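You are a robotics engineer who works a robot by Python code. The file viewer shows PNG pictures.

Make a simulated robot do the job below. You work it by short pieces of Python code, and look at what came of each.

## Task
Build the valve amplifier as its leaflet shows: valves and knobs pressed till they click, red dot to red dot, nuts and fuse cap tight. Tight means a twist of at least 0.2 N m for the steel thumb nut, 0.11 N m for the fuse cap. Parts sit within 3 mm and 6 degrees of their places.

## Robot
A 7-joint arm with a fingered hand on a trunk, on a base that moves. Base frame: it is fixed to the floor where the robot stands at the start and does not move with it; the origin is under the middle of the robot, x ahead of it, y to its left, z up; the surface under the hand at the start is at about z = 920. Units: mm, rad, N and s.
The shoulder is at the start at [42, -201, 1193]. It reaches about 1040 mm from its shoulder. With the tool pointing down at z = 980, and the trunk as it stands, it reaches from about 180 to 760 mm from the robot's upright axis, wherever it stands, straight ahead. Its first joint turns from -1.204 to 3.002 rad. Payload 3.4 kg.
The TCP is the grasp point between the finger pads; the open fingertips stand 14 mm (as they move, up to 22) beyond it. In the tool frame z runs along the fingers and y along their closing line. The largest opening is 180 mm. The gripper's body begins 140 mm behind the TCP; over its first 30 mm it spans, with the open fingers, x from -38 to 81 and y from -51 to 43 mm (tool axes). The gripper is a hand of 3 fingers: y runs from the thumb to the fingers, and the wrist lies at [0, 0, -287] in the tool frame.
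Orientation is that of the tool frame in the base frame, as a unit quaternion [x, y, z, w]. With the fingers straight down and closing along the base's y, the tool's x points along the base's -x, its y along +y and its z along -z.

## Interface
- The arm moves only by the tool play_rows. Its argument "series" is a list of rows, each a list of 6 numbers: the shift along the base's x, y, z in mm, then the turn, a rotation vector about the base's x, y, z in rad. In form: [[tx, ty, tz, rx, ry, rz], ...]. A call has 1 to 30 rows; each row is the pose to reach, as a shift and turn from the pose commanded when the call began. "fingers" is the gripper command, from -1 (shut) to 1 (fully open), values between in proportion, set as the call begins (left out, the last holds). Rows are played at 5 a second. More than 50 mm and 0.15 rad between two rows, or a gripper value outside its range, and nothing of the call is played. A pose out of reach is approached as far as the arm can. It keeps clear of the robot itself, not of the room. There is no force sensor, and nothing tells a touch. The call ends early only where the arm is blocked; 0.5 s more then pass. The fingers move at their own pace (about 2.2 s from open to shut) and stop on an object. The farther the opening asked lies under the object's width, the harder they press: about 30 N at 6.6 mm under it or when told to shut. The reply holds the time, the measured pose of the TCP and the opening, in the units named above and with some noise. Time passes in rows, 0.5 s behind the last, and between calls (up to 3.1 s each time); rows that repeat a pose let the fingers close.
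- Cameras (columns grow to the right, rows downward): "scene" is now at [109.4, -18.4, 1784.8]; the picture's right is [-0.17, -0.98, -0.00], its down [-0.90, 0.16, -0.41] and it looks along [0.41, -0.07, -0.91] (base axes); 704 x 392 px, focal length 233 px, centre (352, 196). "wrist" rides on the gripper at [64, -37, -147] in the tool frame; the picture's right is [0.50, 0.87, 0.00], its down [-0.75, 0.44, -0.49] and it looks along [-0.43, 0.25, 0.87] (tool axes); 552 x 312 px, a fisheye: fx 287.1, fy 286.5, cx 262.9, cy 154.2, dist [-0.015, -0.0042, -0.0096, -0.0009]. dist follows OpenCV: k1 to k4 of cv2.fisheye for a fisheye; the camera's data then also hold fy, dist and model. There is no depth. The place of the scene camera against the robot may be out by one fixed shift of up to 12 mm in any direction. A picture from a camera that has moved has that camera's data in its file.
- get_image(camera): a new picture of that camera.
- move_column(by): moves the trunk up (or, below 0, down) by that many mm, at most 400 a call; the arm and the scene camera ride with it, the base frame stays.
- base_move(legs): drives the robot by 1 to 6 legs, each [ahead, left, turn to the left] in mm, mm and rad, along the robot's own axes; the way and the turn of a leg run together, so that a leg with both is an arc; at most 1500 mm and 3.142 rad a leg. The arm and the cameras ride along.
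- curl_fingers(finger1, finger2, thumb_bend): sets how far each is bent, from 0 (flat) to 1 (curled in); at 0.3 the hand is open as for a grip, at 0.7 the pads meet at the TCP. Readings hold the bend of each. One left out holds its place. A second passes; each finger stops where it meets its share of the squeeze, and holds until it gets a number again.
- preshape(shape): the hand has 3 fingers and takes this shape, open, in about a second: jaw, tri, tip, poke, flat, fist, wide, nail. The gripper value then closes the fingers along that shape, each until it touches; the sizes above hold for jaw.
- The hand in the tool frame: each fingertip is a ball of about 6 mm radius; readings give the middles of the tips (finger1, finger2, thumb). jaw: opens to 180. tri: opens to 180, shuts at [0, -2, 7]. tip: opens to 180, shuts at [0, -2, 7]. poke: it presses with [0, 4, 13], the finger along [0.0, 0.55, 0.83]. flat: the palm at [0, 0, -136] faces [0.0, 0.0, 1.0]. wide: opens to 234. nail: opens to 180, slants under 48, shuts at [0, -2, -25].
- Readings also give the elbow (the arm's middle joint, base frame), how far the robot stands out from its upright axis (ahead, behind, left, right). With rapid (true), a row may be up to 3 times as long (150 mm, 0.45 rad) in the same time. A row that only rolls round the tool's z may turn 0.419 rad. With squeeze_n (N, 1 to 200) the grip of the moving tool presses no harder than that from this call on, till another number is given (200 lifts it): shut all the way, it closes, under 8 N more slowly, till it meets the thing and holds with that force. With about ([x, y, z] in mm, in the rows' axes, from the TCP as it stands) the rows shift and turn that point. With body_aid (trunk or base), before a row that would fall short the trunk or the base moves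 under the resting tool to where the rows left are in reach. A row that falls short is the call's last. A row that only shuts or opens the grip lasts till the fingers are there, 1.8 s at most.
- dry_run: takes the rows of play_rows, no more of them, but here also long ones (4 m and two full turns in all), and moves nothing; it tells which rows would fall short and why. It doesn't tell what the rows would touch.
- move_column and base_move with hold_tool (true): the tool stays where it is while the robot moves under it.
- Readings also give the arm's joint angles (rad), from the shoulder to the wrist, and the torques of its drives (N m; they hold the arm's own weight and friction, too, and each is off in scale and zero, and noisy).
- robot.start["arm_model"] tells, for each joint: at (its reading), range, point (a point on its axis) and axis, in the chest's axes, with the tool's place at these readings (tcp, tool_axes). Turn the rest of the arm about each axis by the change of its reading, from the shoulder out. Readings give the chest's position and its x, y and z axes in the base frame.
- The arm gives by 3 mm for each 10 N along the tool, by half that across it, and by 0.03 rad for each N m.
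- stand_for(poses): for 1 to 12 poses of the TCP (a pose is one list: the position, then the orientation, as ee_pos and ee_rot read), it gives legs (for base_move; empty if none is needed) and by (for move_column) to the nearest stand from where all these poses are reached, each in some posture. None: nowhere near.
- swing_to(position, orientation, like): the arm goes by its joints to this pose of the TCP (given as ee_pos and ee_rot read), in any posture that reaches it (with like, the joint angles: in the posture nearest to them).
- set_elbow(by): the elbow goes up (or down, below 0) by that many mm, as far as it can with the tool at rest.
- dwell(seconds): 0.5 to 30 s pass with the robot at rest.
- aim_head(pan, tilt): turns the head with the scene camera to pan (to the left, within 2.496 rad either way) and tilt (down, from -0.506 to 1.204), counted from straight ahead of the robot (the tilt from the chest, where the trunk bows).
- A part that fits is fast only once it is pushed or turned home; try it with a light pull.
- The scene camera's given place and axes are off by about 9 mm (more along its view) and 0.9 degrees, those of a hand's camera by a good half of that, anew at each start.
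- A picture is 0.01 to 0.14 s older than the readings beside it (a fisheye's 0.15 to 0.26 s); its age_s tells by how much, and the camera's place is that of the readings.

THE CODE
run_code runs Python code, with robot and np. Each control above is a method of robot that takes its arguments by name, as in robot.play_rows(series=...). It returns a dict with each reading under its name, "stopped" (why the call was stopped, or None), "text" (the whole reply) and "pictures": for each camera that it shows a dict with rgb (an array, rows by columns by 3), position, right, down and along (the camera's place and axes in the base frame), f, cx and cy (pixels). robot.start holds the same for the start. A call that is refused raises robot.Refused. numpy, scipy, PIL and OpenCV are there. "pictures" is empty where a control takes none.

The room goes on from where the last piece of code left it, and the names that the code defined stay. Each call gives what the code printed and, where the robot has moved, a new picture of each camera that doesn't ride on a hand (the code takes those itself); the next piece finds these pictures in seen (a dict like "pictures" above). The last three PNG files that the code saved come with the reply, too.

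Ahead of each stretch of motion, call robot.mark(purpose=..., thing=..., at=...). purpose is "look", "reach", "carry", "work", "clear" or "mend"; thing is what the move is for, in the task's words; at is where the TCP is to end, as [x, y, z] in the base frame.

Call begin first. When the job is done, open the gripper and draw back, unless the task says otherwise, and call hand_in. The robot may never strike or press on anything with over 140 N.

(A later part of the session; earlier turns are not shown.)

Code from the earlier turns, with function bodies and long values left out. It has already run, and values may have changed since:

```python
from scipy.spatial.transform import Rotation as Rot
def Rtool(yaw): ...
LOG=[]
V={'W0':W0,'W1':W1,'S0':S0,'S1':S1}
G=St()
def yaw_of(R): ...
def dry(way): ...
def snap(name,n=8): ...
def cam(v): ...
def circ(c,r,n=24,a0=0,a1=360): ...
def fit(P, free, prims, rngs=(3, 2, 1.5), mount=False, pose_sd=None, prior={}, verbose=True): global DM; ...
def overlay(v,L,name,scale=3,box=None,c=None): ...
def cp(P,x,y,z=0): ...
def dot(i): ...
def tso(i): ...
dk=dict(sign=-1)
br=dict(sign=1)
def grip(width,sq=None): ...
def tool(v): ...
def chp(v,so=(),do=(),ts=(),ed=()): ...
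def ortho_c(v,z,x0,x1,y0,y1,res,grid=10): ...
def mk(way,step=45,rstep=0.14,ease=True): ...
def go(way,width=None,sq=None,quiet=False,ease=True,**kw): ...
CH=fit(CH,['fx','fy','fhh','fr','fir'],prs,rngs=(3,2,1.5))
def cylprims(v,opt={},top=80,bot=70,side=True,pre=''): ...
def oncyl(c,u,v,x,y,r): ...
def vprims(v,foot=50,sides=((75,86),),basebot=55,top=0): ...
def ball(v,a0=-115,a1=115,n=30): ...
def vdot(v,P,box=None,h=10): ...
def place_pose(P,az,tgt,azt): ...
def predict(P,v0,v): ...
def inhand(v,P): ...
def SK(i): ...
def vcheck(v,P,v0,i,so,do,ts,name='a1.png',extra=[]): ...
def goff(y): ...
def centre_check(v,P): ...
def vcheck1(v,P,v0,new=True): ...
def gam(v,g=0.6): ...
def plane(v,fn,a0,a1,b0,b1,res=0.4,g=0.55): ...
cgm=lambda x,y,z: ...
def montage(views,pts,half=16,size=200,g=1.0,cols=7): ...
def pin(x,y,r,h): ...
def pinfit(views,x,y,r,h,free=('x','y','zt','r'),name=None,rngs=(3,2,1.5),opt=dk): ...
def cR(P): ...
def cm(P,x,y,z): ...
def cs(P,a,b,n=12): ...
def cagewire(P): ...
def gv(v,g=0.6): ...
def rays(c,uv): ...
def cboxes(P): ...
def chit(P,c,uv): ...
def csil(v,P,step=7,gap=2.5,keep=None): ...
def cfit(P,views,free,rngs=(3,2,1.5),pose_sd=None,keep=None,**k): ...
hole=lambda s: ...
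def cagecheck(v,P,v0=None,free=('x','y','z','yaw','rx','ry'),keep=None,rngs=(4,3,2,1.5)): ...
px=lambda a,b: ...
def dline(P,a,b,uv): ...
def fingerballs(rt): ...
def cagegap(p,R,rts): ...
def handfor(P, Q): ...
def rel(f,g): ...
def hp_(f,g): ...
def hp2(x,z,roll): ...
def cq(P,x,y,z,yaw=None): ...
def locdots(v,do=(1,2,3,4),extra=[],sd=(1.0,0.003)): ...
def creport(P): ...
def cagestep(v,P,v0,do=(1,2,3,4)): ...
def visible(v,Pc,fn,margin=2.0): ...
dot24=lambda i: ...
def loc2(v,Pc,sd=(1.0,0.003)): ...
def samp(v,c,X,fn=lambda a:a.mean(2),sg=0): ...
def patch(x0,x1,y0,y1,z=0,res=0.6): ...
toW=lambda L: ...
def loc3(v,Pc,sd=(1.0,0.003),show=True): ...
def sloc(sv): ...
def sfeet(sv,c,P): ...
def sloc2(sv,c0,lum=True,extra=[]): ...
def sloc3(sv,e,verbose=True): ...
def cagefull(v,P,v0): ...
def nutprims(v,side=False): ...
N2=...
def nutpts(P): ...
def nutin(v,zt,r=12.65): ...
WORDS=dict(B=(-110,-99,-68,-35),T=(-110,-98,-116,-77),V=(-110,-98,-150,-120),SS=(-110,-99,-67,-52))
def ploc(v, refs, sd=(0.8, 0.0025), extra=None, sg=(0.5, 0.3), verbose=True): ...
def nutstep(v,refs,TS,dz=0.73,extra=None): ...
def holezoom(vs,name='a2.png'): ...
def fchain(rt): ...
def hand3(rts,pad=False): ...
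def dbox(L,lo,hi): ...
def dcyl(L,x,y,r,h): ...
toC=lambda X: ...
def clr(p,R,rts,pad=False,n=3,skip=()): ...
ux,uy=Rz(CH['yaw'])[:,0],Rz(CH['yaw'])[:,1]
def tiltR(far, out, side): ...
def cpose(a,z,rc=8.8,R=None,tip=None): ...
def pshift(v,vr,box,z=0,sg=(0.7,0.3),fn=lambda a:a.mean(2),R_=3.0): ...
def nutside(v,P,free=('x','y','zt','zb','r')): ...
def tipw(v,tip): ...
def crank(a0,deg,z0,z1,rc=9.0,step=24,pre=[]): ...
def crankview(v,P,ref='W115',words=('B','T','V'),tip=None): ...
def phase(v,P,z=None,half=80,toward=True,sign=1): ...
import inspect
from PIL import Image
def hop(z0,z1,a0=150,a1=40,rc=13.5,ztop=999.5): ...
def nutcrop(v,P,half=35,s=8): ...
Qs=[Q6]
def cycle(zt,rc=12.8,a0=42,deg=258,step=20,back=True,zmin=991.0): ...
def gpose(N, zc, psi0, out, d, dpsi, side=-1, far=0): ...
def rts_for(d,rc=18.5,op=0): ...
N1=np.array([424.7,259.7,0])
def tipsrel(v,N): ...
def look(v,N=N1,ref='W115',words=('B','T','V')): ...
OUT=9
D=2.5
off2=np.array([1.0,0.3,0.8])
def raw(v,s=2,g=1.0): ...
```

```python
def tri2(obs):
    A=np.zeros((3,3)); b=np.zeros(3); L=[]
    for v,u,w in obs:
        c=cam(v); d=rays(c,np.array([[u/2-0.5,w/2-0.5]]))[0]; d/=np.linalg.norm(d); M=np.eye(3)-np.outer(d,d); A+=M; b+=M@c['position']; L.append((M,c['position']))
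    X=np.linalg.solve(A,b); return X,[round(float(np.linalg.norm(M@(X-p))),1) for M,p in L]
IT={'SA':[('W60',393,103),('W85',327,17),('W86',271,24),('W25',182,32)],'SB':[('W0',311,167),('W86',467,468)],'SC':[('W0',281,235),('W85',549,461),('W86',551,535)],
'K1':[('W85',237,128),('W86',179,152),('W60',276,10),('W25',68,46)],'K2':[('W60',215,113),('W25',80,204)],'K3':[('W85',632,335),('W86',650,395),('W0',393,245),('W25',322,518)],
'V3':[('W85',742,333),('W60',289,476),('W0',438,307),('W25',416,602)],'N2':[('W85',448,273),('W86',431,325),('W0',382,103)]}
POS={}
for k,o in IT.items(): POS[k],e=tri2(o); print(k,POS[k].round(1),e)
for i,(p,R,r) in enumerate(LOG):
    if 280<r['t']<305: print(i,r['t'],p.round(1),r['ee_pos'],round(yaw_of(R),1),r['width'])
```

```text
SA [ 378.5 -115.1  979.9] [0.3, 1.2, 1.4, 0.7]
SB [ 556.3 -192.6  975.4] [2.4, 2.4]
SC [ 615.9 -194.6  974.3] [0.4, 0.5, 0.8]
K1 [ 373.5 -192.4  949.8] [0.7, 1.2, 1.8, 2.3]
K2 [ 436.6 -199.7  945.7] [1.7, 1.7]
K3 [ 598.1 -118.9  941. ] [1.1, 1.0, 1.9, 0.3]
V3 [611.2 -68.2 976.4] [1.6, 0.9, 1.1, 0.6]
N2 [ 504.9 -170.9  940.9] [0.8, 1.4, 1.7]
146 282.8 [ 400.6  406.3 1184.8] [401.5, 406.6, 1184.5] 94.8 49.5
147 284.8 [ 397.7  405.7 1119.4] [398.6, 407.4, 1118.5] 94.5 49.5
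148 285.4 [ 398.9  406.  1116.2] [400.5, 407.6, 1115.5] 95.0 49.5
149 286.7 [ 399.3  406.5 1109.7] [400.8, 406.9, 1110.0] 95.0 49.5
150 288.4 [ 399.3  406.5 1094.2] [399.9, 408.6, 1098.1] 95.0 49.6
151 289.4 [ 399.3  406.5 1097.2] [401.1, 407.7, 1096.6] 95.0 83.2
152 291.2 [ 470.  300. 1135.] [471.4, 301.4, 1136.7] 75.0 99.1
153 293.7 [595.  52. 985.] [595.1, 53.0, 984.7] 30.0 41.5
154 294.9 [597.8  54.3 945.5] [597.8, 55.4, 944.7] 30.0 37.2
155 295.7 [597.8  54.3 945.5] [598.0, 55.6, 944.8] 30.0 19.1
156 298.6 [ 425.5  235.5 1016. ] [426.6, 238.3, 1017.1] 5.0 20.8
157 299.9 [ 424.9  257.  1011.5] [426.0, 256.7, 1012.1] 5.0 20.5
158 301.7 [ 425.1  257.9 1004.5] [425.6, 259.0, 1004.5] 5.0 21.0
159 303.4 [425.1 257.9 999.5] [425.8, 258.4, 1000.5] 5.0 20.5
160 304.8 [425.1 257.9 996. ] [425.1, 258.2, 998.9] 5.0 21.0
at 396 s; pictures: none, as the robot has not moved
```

```python
pa,Ra=gpose(N1,992.8,5,OUT,D,-8); pb,Rb=gpose(N1,994,5,OUT,D,-2)
pc=np.array([428,215,1028.])
robot.mark(purpose='clear',thing='thumb nut',at=[float(x) for x in pc])
way=[(pa-off2,Ra),(pb-off2,Rb),(pb-off2+[0.5,-5,12],Rb,13),(pc,tiltR(0,4,-1)*Rtool(7),25)]
r=go(way,width=40,ease=False)
snap('W144'); V['W144'].pop('E',None)
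Qs.append(crankview('W144',Qs[-1])); print(phase('W144',Qs[-1]),phase('W144',Qs[-1],z=Qs[-1]['zt'],half=179))
way=[((450,100,1045),40),((495,-135,1025),118),((502.5,-170.5,988),125,20)]
dry(way)
```

```text
t 398.4 pos [427.9, 216.1, 1029.9] err [-0.1  1.1  1.9] yaw 7.1 tilt [-0.69  3.74] w 41.0 bend [0.61, 0.61, 0.61] q [ 1.61  1.25 -1.41  2.05 -1.45  1.68  2.33] elb [228.2, -89.0, 1261.8]  
ploc W144 [ 0.4363 -0.3135 -0.0168  0.0008 -0.0004  0.0001] res [ 0.09  0.06 -0.03  0.04 -0.08 -0.04]
nut top 995.42 inl 24 tip rel [79.3 15.2 31.1]
(27.7, 0.108, 48) (29.3, 0.197, 195)
21 every row is in reach
fingertips at the last pose, as now bent (base frame): [[506.0, -196.0, 981.0], [480.0, -158.0, 981.0], [525.0, -155.0, 981.0]]
at 398 s; pictures: scene, a1.png
```

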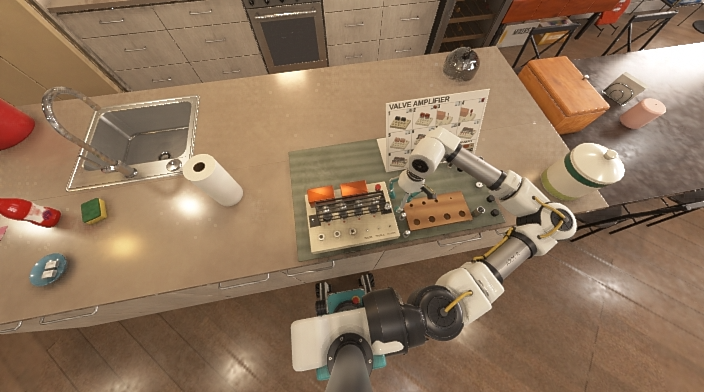

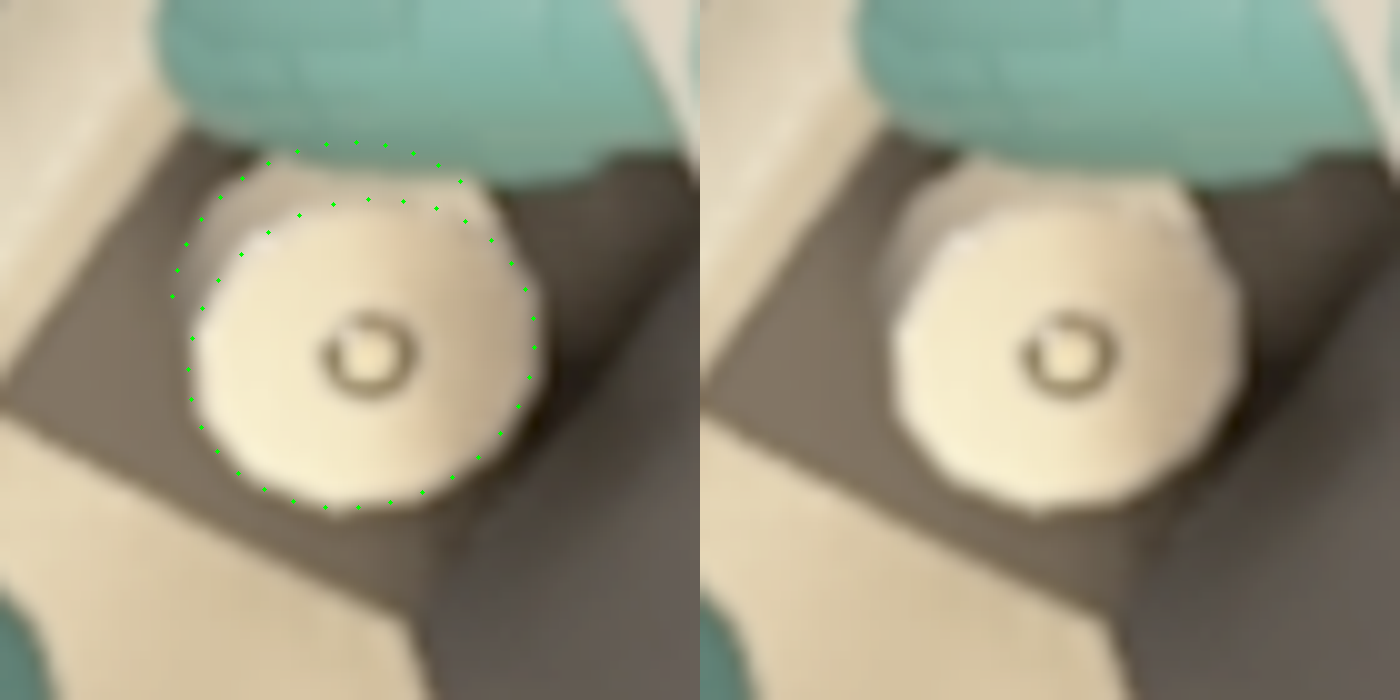

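```python
robot.mark(purpose='reach',thing='thumb nut',at=[503.5,-169.5,945.5])
r=go(way,width=42,sq=14)
snap('W145'); v='W145'
P=fit(dict(N2,zt=944.0),['x','y','r'],nutprims(v),rngs=(8,4,2,1.5)); N2b=P
print(tool(v)[0])
overlay(v,[q[1](P) for q in nutprims(v)],'a1.png',2)
```

```text
t 402.7 pos [503.7, -169.2, 988.0] err [1.2 1.3 0. ] yaw 125.0 tilt [ 0.2  -0.11] w 42.4 bend [0.61, 0.61, 0.61] q [ 1.45  1.48 -1.33  1.19 -1.62  1.65 -0.83] elb [148.2, -120.4, 1252.5]  
n 44 med|res| px 0.27 cost 29 x=504.61(0.07) y=-168.78(0.07) r=12.52(0.05)
[ 501.58722174 -170.38400631  987.67524782]
at 403 s; pictures: scene, a1.png
```

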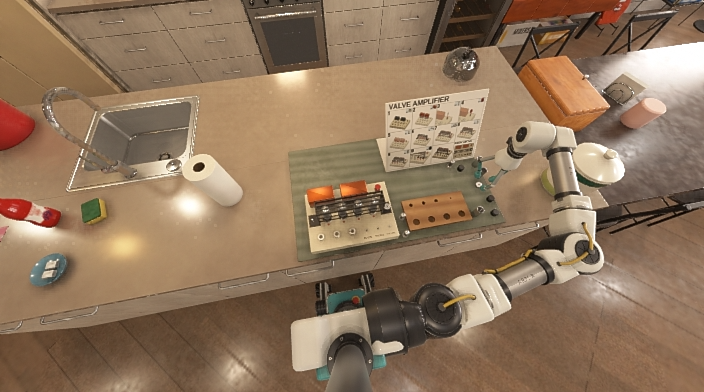

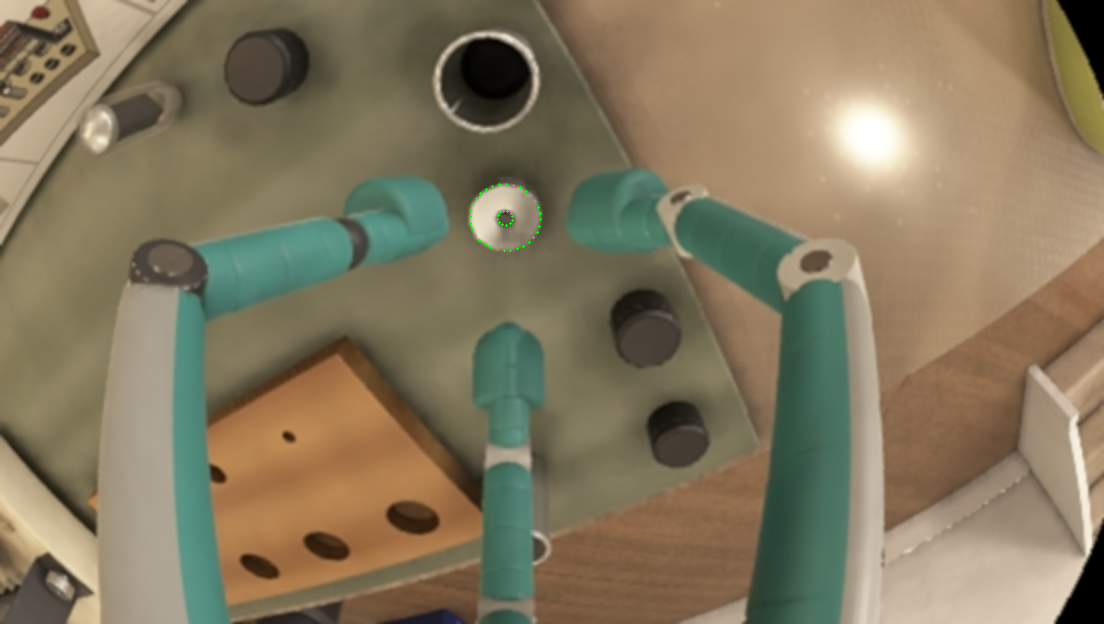

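```python
r=go([((504.3,-169.6,960),125,14),((504.3,-169.6,945.3),125,8)],width=37)
v='W146'; snap(v)
P=fit(dict(N2b,zt=944.0),['x','y','r'],nutprims(v),rngs=(8,4,2,1.5)); T,R=tool(v); print(T, R.inv().apply([P['x']-T[0],P['y']-T[1],0]).round(2))
P2=fit(dict(N2b,zt=944.0),['x','y','zt'],nutprims(v)+nutprims('W145'),rngs=(8,4,2,1.5))
overlay(v,[q[1](P) for q in nutprims(v)],'a1.png',2)
```

```text
t 404.2 pos [506.6, -169.1, 945.2] err [ 2.3  0.5 -0.1] yaw 125.0 tilt [ 0.2  -0.11] w 37.7 bend [0.62, 0.62, 0.61] q [ 1.37  1.47 -1.36  1.18 -1.59  1.54 -0.83] elb [150.7, -119.3, 1247.2]  
n 43 med|res| px 0.31 cost 38 x=506.86(0.06) y=-168.97(0.06) r=12.47(0.04)
[ 506.86409173 -170.35003013  945.32652542] [-1.14 -0.79 -0.  ]
n 82 med|res| px 0.77 cost 175 x=503.33(0.25) y=-167.41(0.17) zt=937.78(0.61)
at 404 s; pictures: scene, a1.png
```

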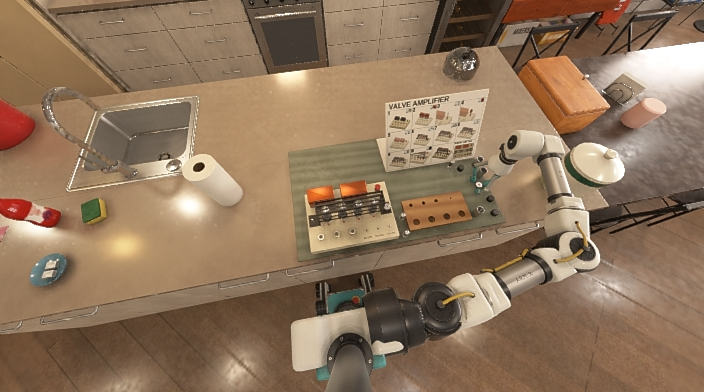

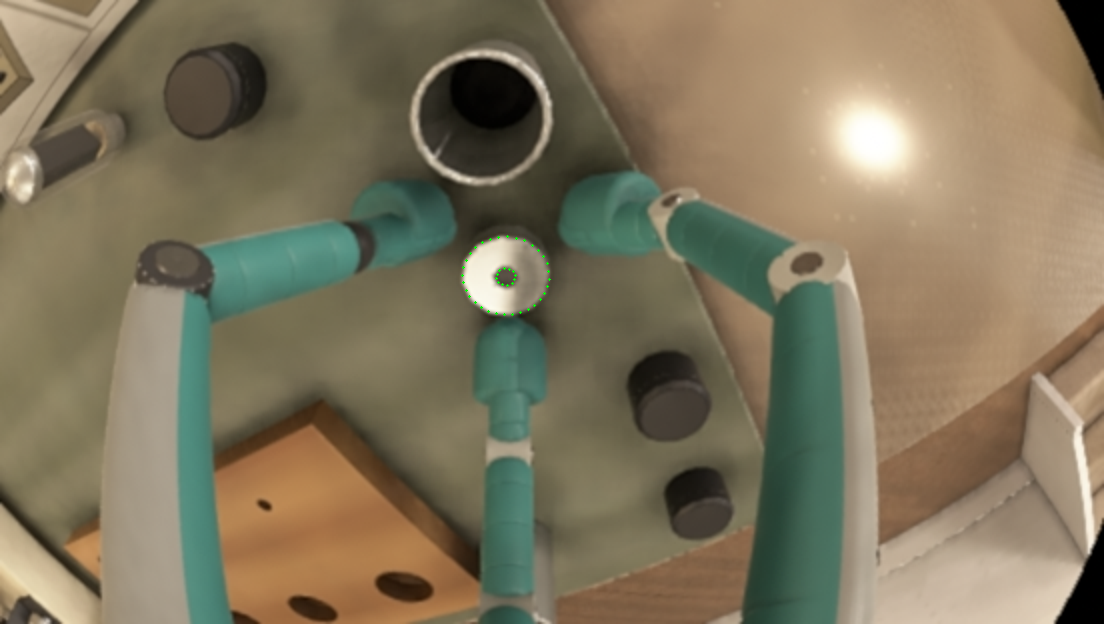

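```python
r=go([(G.p+[-0.4,2.2,-1.5],G.R)],ease=False)
r=grip(8,14); print(r['fingertips'])
v='W147'; snap(v); zc=cam(v)['position'][2]-147.2
P=nutin(v,zc-0.73); print(P['r'], 'dz',0.73+148*(12.65/P['r']-1))
```

```text
t 404.9 pos [505.5, -166.5, 944.8] err [1.6 0.9 1. ] yaw 125.0 tilt [ 0.2  -0.11] w 37.5 bend [0.62, 0.62, 0.61] q [ 1.37  1.48 -1.36  1.2  -1.59  1.54 -0.82] elb [148.3, -116.8, 1247.7]  
t 405.9 pos [505.8, -166.7, 944.3] err [1.9 0.7 0.5] yaw 125.0 tilt [ 0.2  -0.11] w 22.7 bend [0.65, 0.66, 0.65] q [ 1.37  1.48 -1.36  1.19 -1.59  1.54 -0.82] elb [148.3, -117.0, 1245.3]  
[[15.3, 9.3, 6.8], [-12.9, 9.6, 6.1], [0.5, -14.5, 6.4]]
n 36 med|res| px 0.26 cost 18 x=503.98(0.06) y=-168.05(0.06) r=12.53(0.05)
nut in tool frame [ 0.66 -0.52  0.42]
12.533742740269362 dz 2.1027802458281877
at 406 s; pictures: scene, a1.png
```

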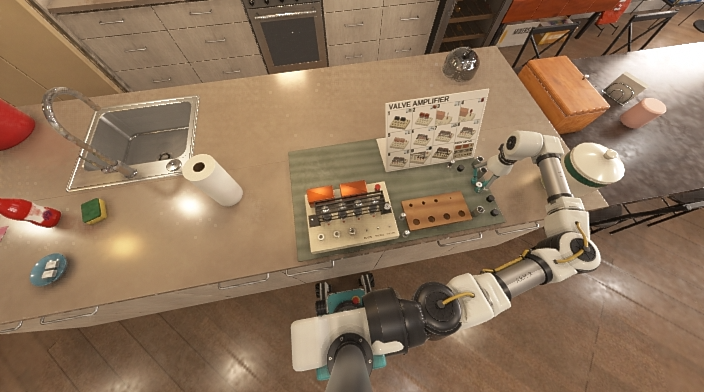

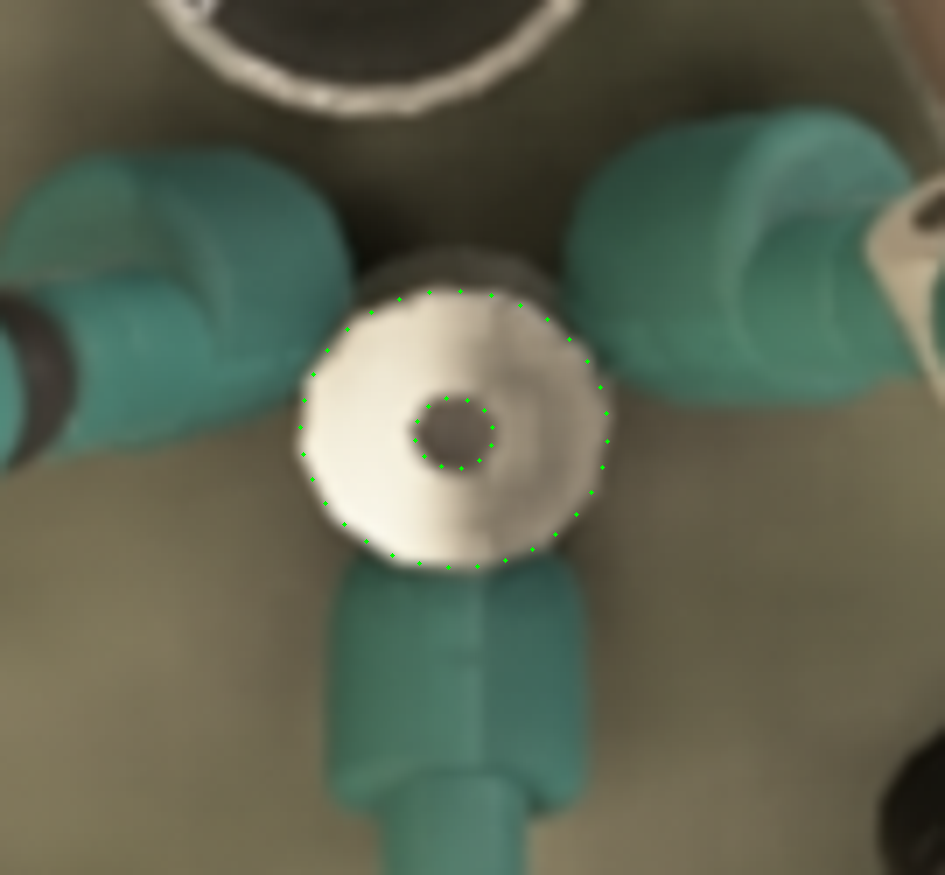

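```python
SL=cp(CH,0,147.4,0); print(SL)
hov=SL+uy*24; hov[2]=1018
way=[(G.p+[0,0,25],125,14),(G.p+[-4,6,70],128,30),((470,60,1085),150),((425,250,1142),170),((400,520,1142),185),((hov[0]-3,hov[1]+22,1095),185,35),(hov-[1,1,0],185,30)]
def pathclr(way,rt,n=1,skip=()):
    rows,_,_=mk(way); out=[]
    for row in rows:
        p=G.p+row[:3]+[1,1,0]; R=Rot.from_rotvec(row[3:])*G.R; out.append(clr(p,R,rt if hasattr(rt,'__len__') else (rt,)*3,n=n,skip=skip)[0])
    print(len(rows),out)
pathclr(way,17); dry(way)
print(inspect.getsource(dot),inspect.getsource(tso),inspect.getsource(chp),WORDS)
```

```text
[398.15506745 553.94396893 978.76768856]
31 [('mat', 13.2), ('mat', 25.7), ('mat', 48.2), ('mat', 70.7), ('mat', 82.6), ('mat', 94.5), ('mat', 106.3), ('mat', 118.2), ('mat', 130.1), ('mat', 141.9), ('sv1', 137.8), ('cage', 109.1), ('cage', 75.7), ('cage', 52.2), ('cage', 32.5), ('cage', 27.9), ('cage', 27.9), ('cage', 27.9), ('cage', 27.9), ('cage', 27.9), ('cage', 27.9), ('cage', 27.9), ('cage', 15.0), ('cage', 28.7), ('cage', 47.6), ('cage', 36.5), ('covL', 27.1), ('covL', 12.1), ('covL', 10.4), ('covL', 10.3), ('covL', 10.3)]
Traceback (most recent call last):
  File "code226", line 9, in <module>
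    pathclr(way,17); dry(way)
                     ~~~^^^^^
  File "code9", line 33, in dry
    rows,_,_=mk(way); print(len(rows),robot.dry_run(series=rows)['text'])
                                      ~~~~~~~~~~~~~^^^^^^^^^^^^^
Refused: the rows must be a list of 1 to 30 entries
at 406 s; pictures: none, as the robot has not moved
```

```python
way=[(G.p+[0,0,22],125,22),(G.p+[-4,6,68],128,48),((470,60,1085),150,49),((425,245,1142),170,49),((400,535,1142),185,49),((hov[0]-3,hov[1]+16,1105),185,40),(hov-[1,1,0],185,30)]
pathclr(way,17); dry(way)
robot.mark(purpose='carry',thing='thumb nut',at=[float(SL[0]),float(SL[1]),1001.0])
r=go(way)
v='W148'; snap(v); Image.fromarray(raw(v)).save('a2.png')
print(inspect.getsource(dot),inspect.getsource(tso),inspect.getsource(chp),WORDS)
```

```text
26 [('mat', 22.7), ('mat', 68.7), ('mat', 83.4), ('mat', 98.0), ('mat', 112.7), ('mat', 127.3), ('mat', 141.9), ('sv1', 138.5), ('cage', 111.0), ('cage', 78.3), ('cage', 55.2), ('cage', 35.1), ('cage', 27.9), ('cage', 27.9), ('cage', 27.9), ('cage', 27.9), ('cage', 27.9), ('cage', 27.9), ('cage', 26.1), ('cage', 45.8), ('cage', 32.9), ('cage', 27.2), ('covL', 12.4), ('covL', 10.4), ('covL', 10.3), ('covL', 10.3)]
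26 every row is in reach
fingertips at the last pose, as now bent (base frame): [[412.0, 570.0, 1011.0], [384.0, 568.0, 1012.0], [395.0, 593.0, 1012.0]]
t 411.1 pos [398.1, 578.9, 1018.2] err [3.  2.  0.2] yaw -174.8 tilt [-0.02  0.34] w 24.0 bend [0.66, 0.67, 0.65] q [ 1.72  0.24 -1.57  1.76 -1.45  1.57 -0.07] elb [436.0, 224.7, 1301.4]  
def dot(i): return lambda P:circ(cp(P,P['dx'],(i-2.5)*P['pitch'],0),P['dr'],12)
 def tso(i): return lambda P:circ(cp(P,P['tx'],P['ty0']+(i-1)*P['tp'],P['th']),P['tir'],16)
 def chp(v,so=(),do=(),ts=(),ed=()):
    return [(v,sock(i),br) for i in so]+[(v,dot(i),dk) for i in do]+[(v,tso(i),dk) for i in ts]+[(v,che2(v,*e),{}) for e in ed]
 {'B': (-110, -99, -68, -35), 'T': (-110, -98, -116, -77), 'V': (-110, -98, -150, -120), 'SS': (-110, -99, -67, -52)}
at 411 s; pictures: scene, a2.png
```

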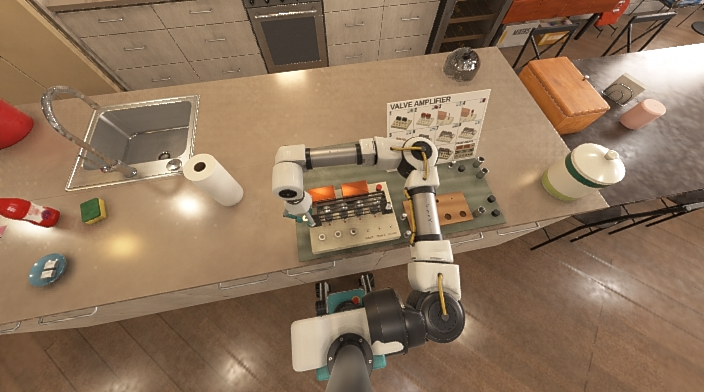

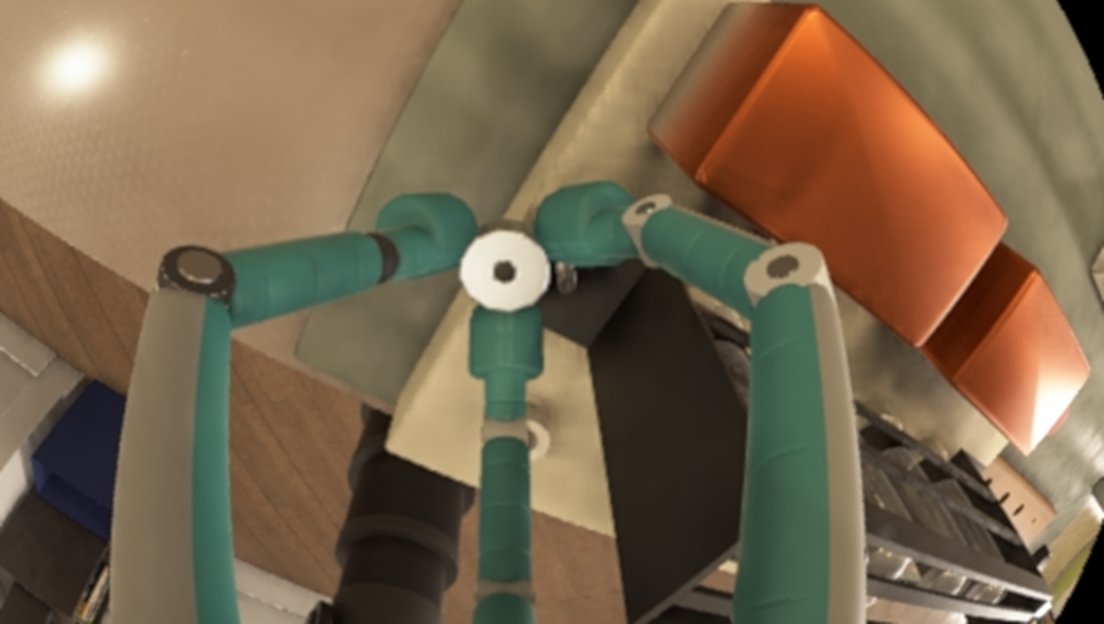

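```python
v='W148'
zc=cam(v)['position'][2]-147.2
Pn=nutin(v,zc-1.8)
Ps=dict(x=SL[0],y=SL[1],zb=981.2,zt=995.8,r=3.0)
L=[circ([Ps['x'],Ps['y'],Ps['zt']],3,16),circ([Ps['x'],Ps['y'],Ps['zb']],3,16)]
a=overlay(gv(v),L,None,14,(258,112,308,162)); b=overlay(gv(v),[],None,14,(258,112,308,162))
Image.fromarray(np.hstack([a,b])).save('a1.png')
Image.fromarray(np.hstack([ortho_c(v,58,35,125,30,170,0.2),ortho_c(v,0,-130,-40,80,190,0.2)])).save('a2.png')
```

```text
n 36 med|res| px 0.21 cost 16 x=396.60(0.06) y=578.74(0.07) r=12.83(0.05)
nut in tool frame [-0.07 -1.71  1.7 ]
at 411 s; pictures: a1.png, a2.png
```

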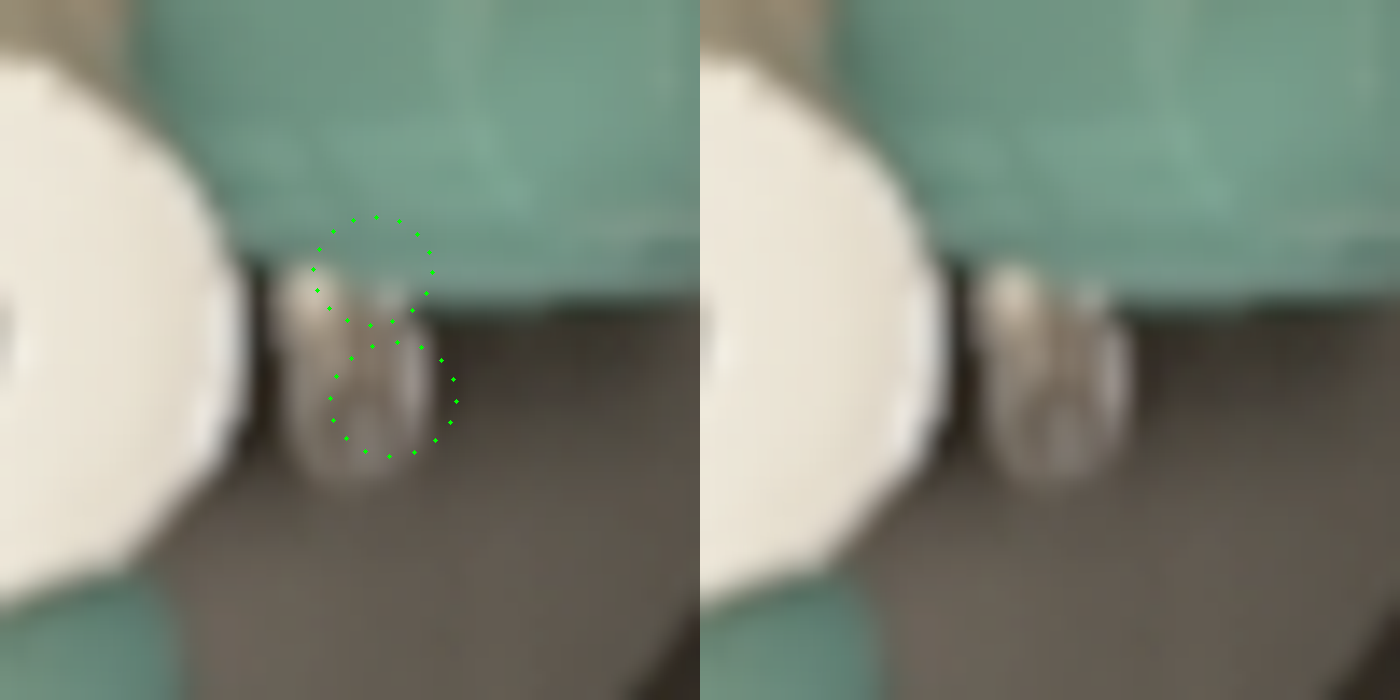

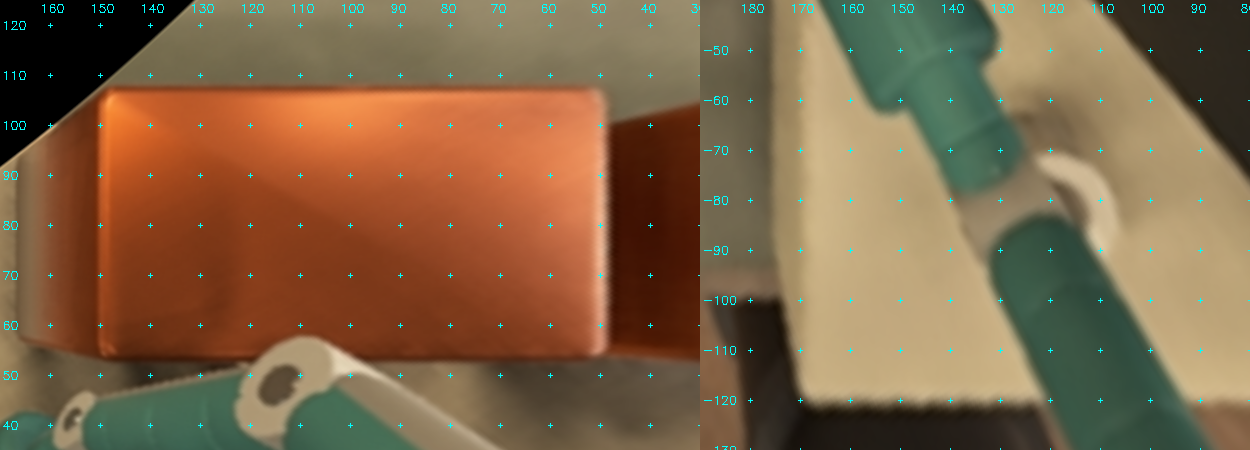

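```python
v='W148'
V['g148']=dict(V[v],rgb=gam(v,0.6))
pr=cylprims('g148',opt=dict(br,thr=2,usemask=False),top=80,bot=0)
Ps=fit(dict(x=SL[0]-2,y=SL[1]+1,zb=988,zt=995.8,r=3.3),['x','y','r'],pr,rngs=(2,1.5,1.2)); print(Ps['x']-SL[0],Ps['y']-SL[1])
a=overlay(gv(v),[q[1](Ps) for q in pr]+[circ([Ps['x'],Ps['y'],Ps['zt']],Ps['r'],16)],None,14,(258,112,308,162))
Pn=nutin(v,zc-0.2); 
Pn2=fit(dict(Pn,r=12.68),['x','y','zt'],nutprims(v),rngs=(2,1.5)); T,R=tool(v); print(R.inv().apply([Pn2['x']-T[0],Pn2['y']-T[1],Pn2['zt']-T[2]]).round(2))
def tcirc(P,r,dz,n,a0=0,a1=360):
    Rt=Rot.from_rotvec([P['ax'],P['ay'],0]); X,Tn=circ([0,0,dz],r,n,a0,a1); return Rt.apply(X)+[P['x'],P['y'],P['zt']],Rt.apply(Tn)
for vv,P0 in (('W147',dict(x=504,y=-168,zt=942.5)),('W148',Pn2)):
    a0=np.degrees(np.arctan2(*(V[vv]['position'][:2]-[P0['x'],P0['y']])[::-1]))
    pr2=[(vv,lambda P:tcirc(P,12.68,0,48),br),(vv,lambda P:tcirc(P,3.25,0,12),dk)]
    Pt=fit(dict(P0,ax=0,ay=0),['x','y','zt','ax','ay'],pr2,rngs=(2,1.5,1.2),prior={'ax':0.2,'ay':0.2}); print(vv,np.degrees([Pt['ax'],Pt['ay']]).round(1),'cam az',a0)
b=overlay(gv('W148'),[],None,10,(218,95,288,165)); c=overlay(gv('W147'),[],None,10,(218,95,288,165))
Image.fromarray(a).save('a1.png'); Image.fromarray(np.hstack([c,b])).save('a2.png')
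```

```text
n 32 med|res| px 0.15 cost 9 x=396.69(0.09) y=554.87(0.08) r=3.56(0.06)
-1.4619586895659609 0.9310074345418116
n 36 med|res| px 0.20 cost 15 x=397.27(0.06) y=579.12(0.06) r=12.69(0.05)
nut in tool frame [ 0.63 -2.03  0.1 ]
n 36 med|res| px 0.20 cost 15 x=397.32(0.27) y=579.15(0.14) zt=1017.96(0.62)
[ 0.68 -2.06 -0.02]
n 47 med|res| px 0.26 cost 19 x=502.93(0.37) y=-167.56(0.21) zt=940.66(0.88) ax=0.05(0.02) ay=0.02(0.02)
W147 [2.8 1. ] cam az -25.293590345515746
n 48 med|res| px 0.16 cost 14 x=398.40(0.31) y=579.78(0.20) zt=1020.61(0.76) ax=-0.00(0.02) ay=-0.07(0.02)
W148 [-0.2 -3.9] cam az 33.510871575432006
at 411 s; pictures: a1.png, a2.png
```

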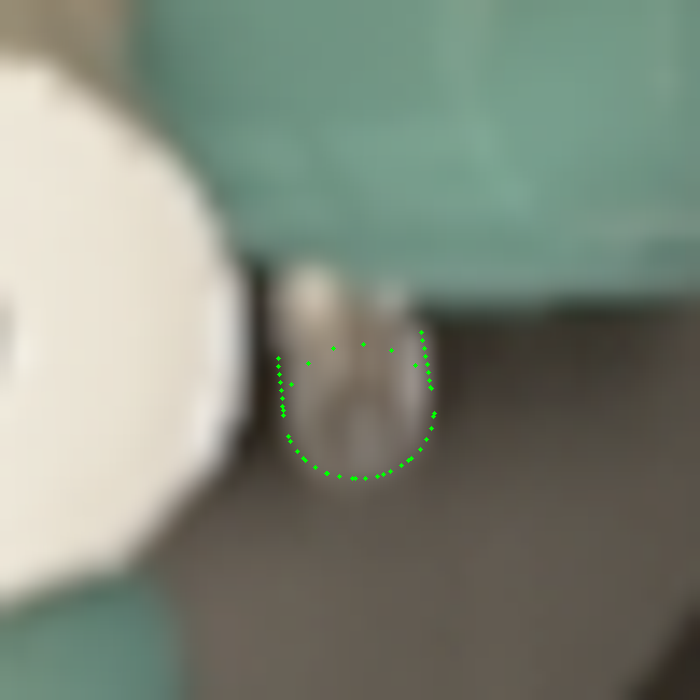

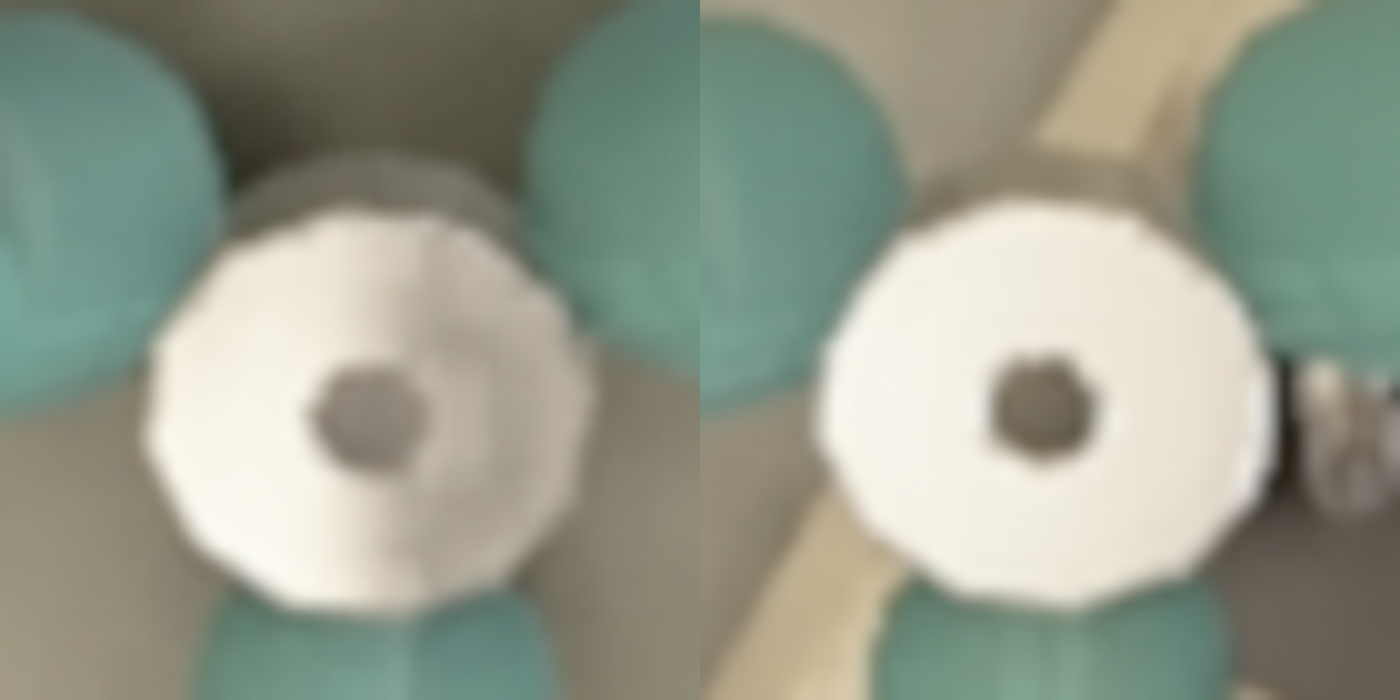

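```python
TS2=(Ps['x'],Ps['y'])
r=go([(G.p+[-0.15,-23.2,-4.0],G.R,12)])
v='W149'; snap(v); Image.fromarray(raw(v)).save('a2.png')
Image.fromarray(np.hstack([ortho_c(v,58,35,125,30,170,0.2),ortho_c(v,0,-130,-40,80,190,0.2)])).save('a3.png')
zc=cam(v)['position'][2]-147.2; Pn=nutin(v,zc-1.2); print(Pn['x']-TS2[0],Pn['y']-TS2[1])
```

```text
t 412.3 pos [395.7, 554.7, 1013.3] err [ 0.8  1.  -0.7] yaw -174.8 tilt [-0.02  0.34] w 25.7 bend [0.66, 0.67, 0.64] q [ 1.71  0.3  -1.57  1.82 -1.46  1.57 -0.07] elb [430.4, 199.1, 1299.6]  
n 35 med|res| px 0.25 cost 16 x=393.55(0.06) y=556.40(0.07) r=12.77(0.05)
nut in tool frame [ 0.05 -2.08  1.13]
-3.1448587427079246 1.5291078070080175
at 412 s; pictures: scene, a2.png, a3.png, a1.png
```

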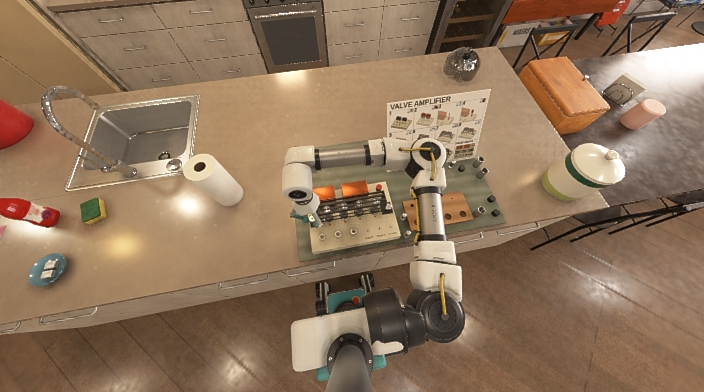

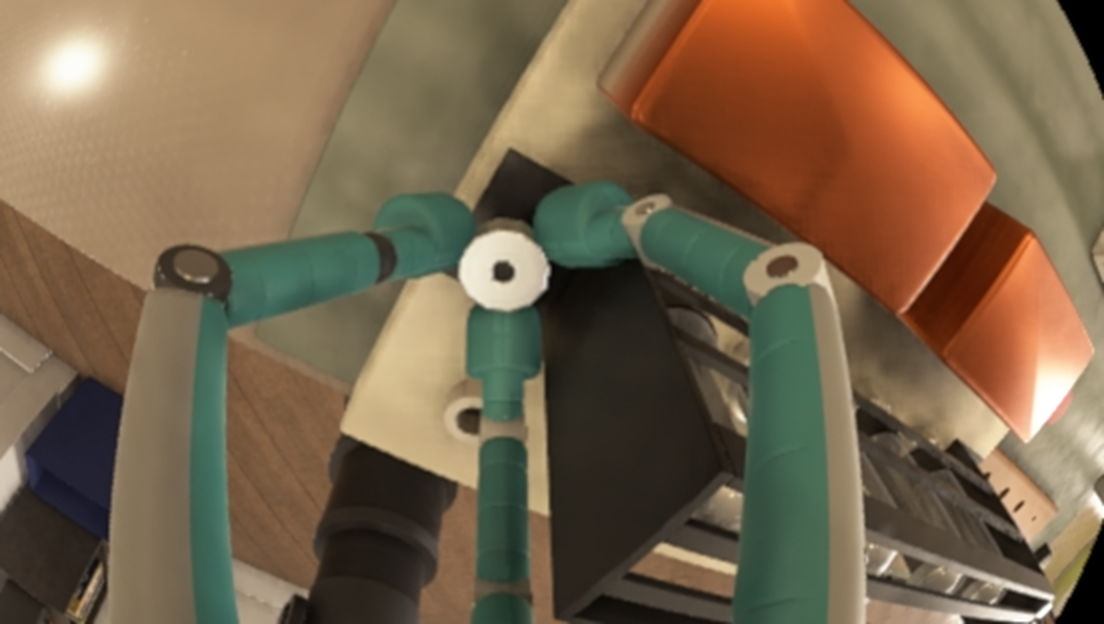

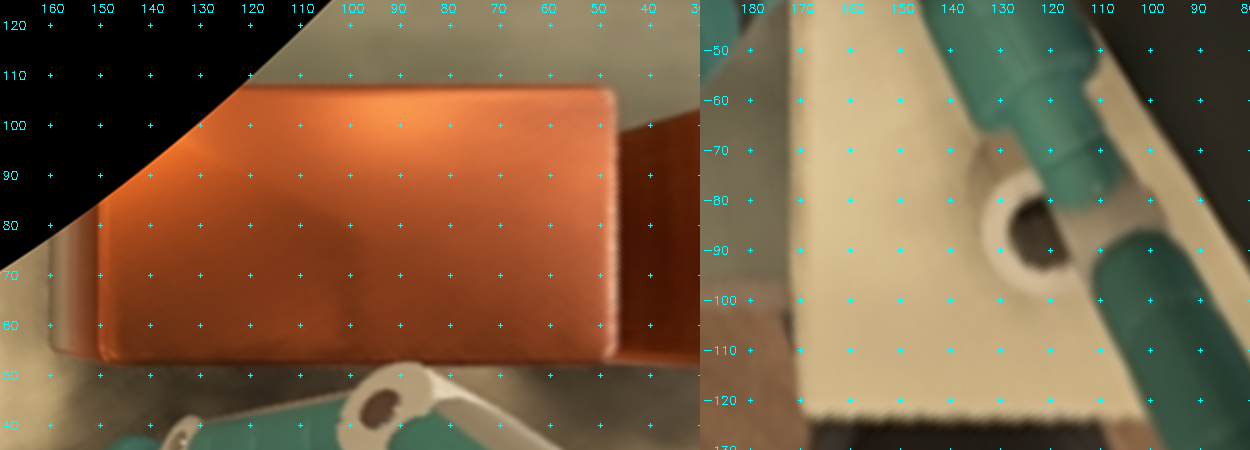

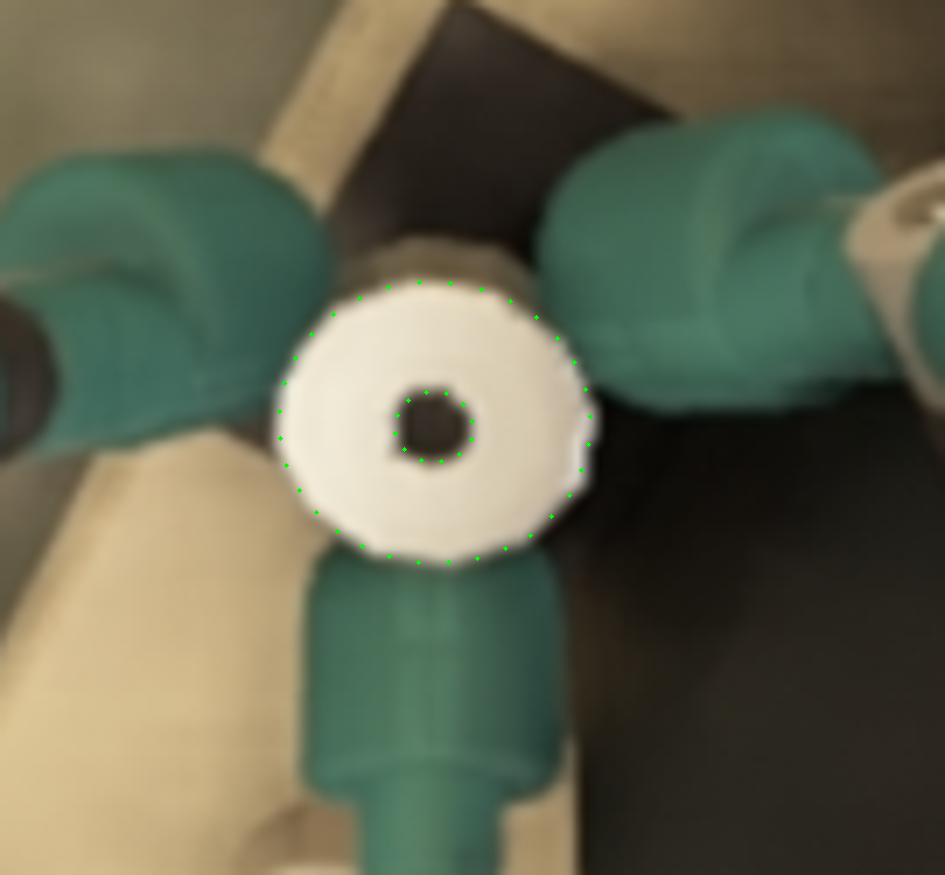

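```python
refsL=[('W148',(48,61,143,156),58),('W148',(101,113,43,55),58),('W148',(50,61,43,55),58),('W148',(-126,-113,160,174),0)]
def nutL(v,dz=1.2):
    if v not in V: snap(v)
    V[v].pop('E',None); ploc(v,refsL,sd=(1.2,0.004)); zc=cam(v)['position'][2]-147.2; P=nutin(v,zc-dz); print('nut minus stud',np.round([P['x']-TS2[0],P['y']-TS2[1]],2),'top z %.1f'%P['zt']); return P
P=nutL('W149')
Image.fromarray(np.vstack([np.hstack([ortho_c(v,58,35,125,30,170,0.2),ortho_c(v,0,-130,-40,80,190,0.2)]) for v in ('W148','W149')])).save('a3.png')
Image.fromarray(ortho_c('W149',2.4,-40,40,110,180,0.1)).save('a2.png')
```

```text
ploc W149 [-5.7393  0.374   0.713   0.0122 -0.0236  0.0153] res [-0.06  7.62 -0.    0.03  1.93 -1.4  -0.1  -0.09]
n 38 med|res| px 0.24 cost 21 x=392.56(0.06) y=558.16(0.07) r=12.53(0.05)
nut in tool frame [-0.77 -3.92  0.42]
nut minus stud [-4.13  3.29] top z 1014.5
at 412 s; pictures: a1.png, a3.png, a2.png
```

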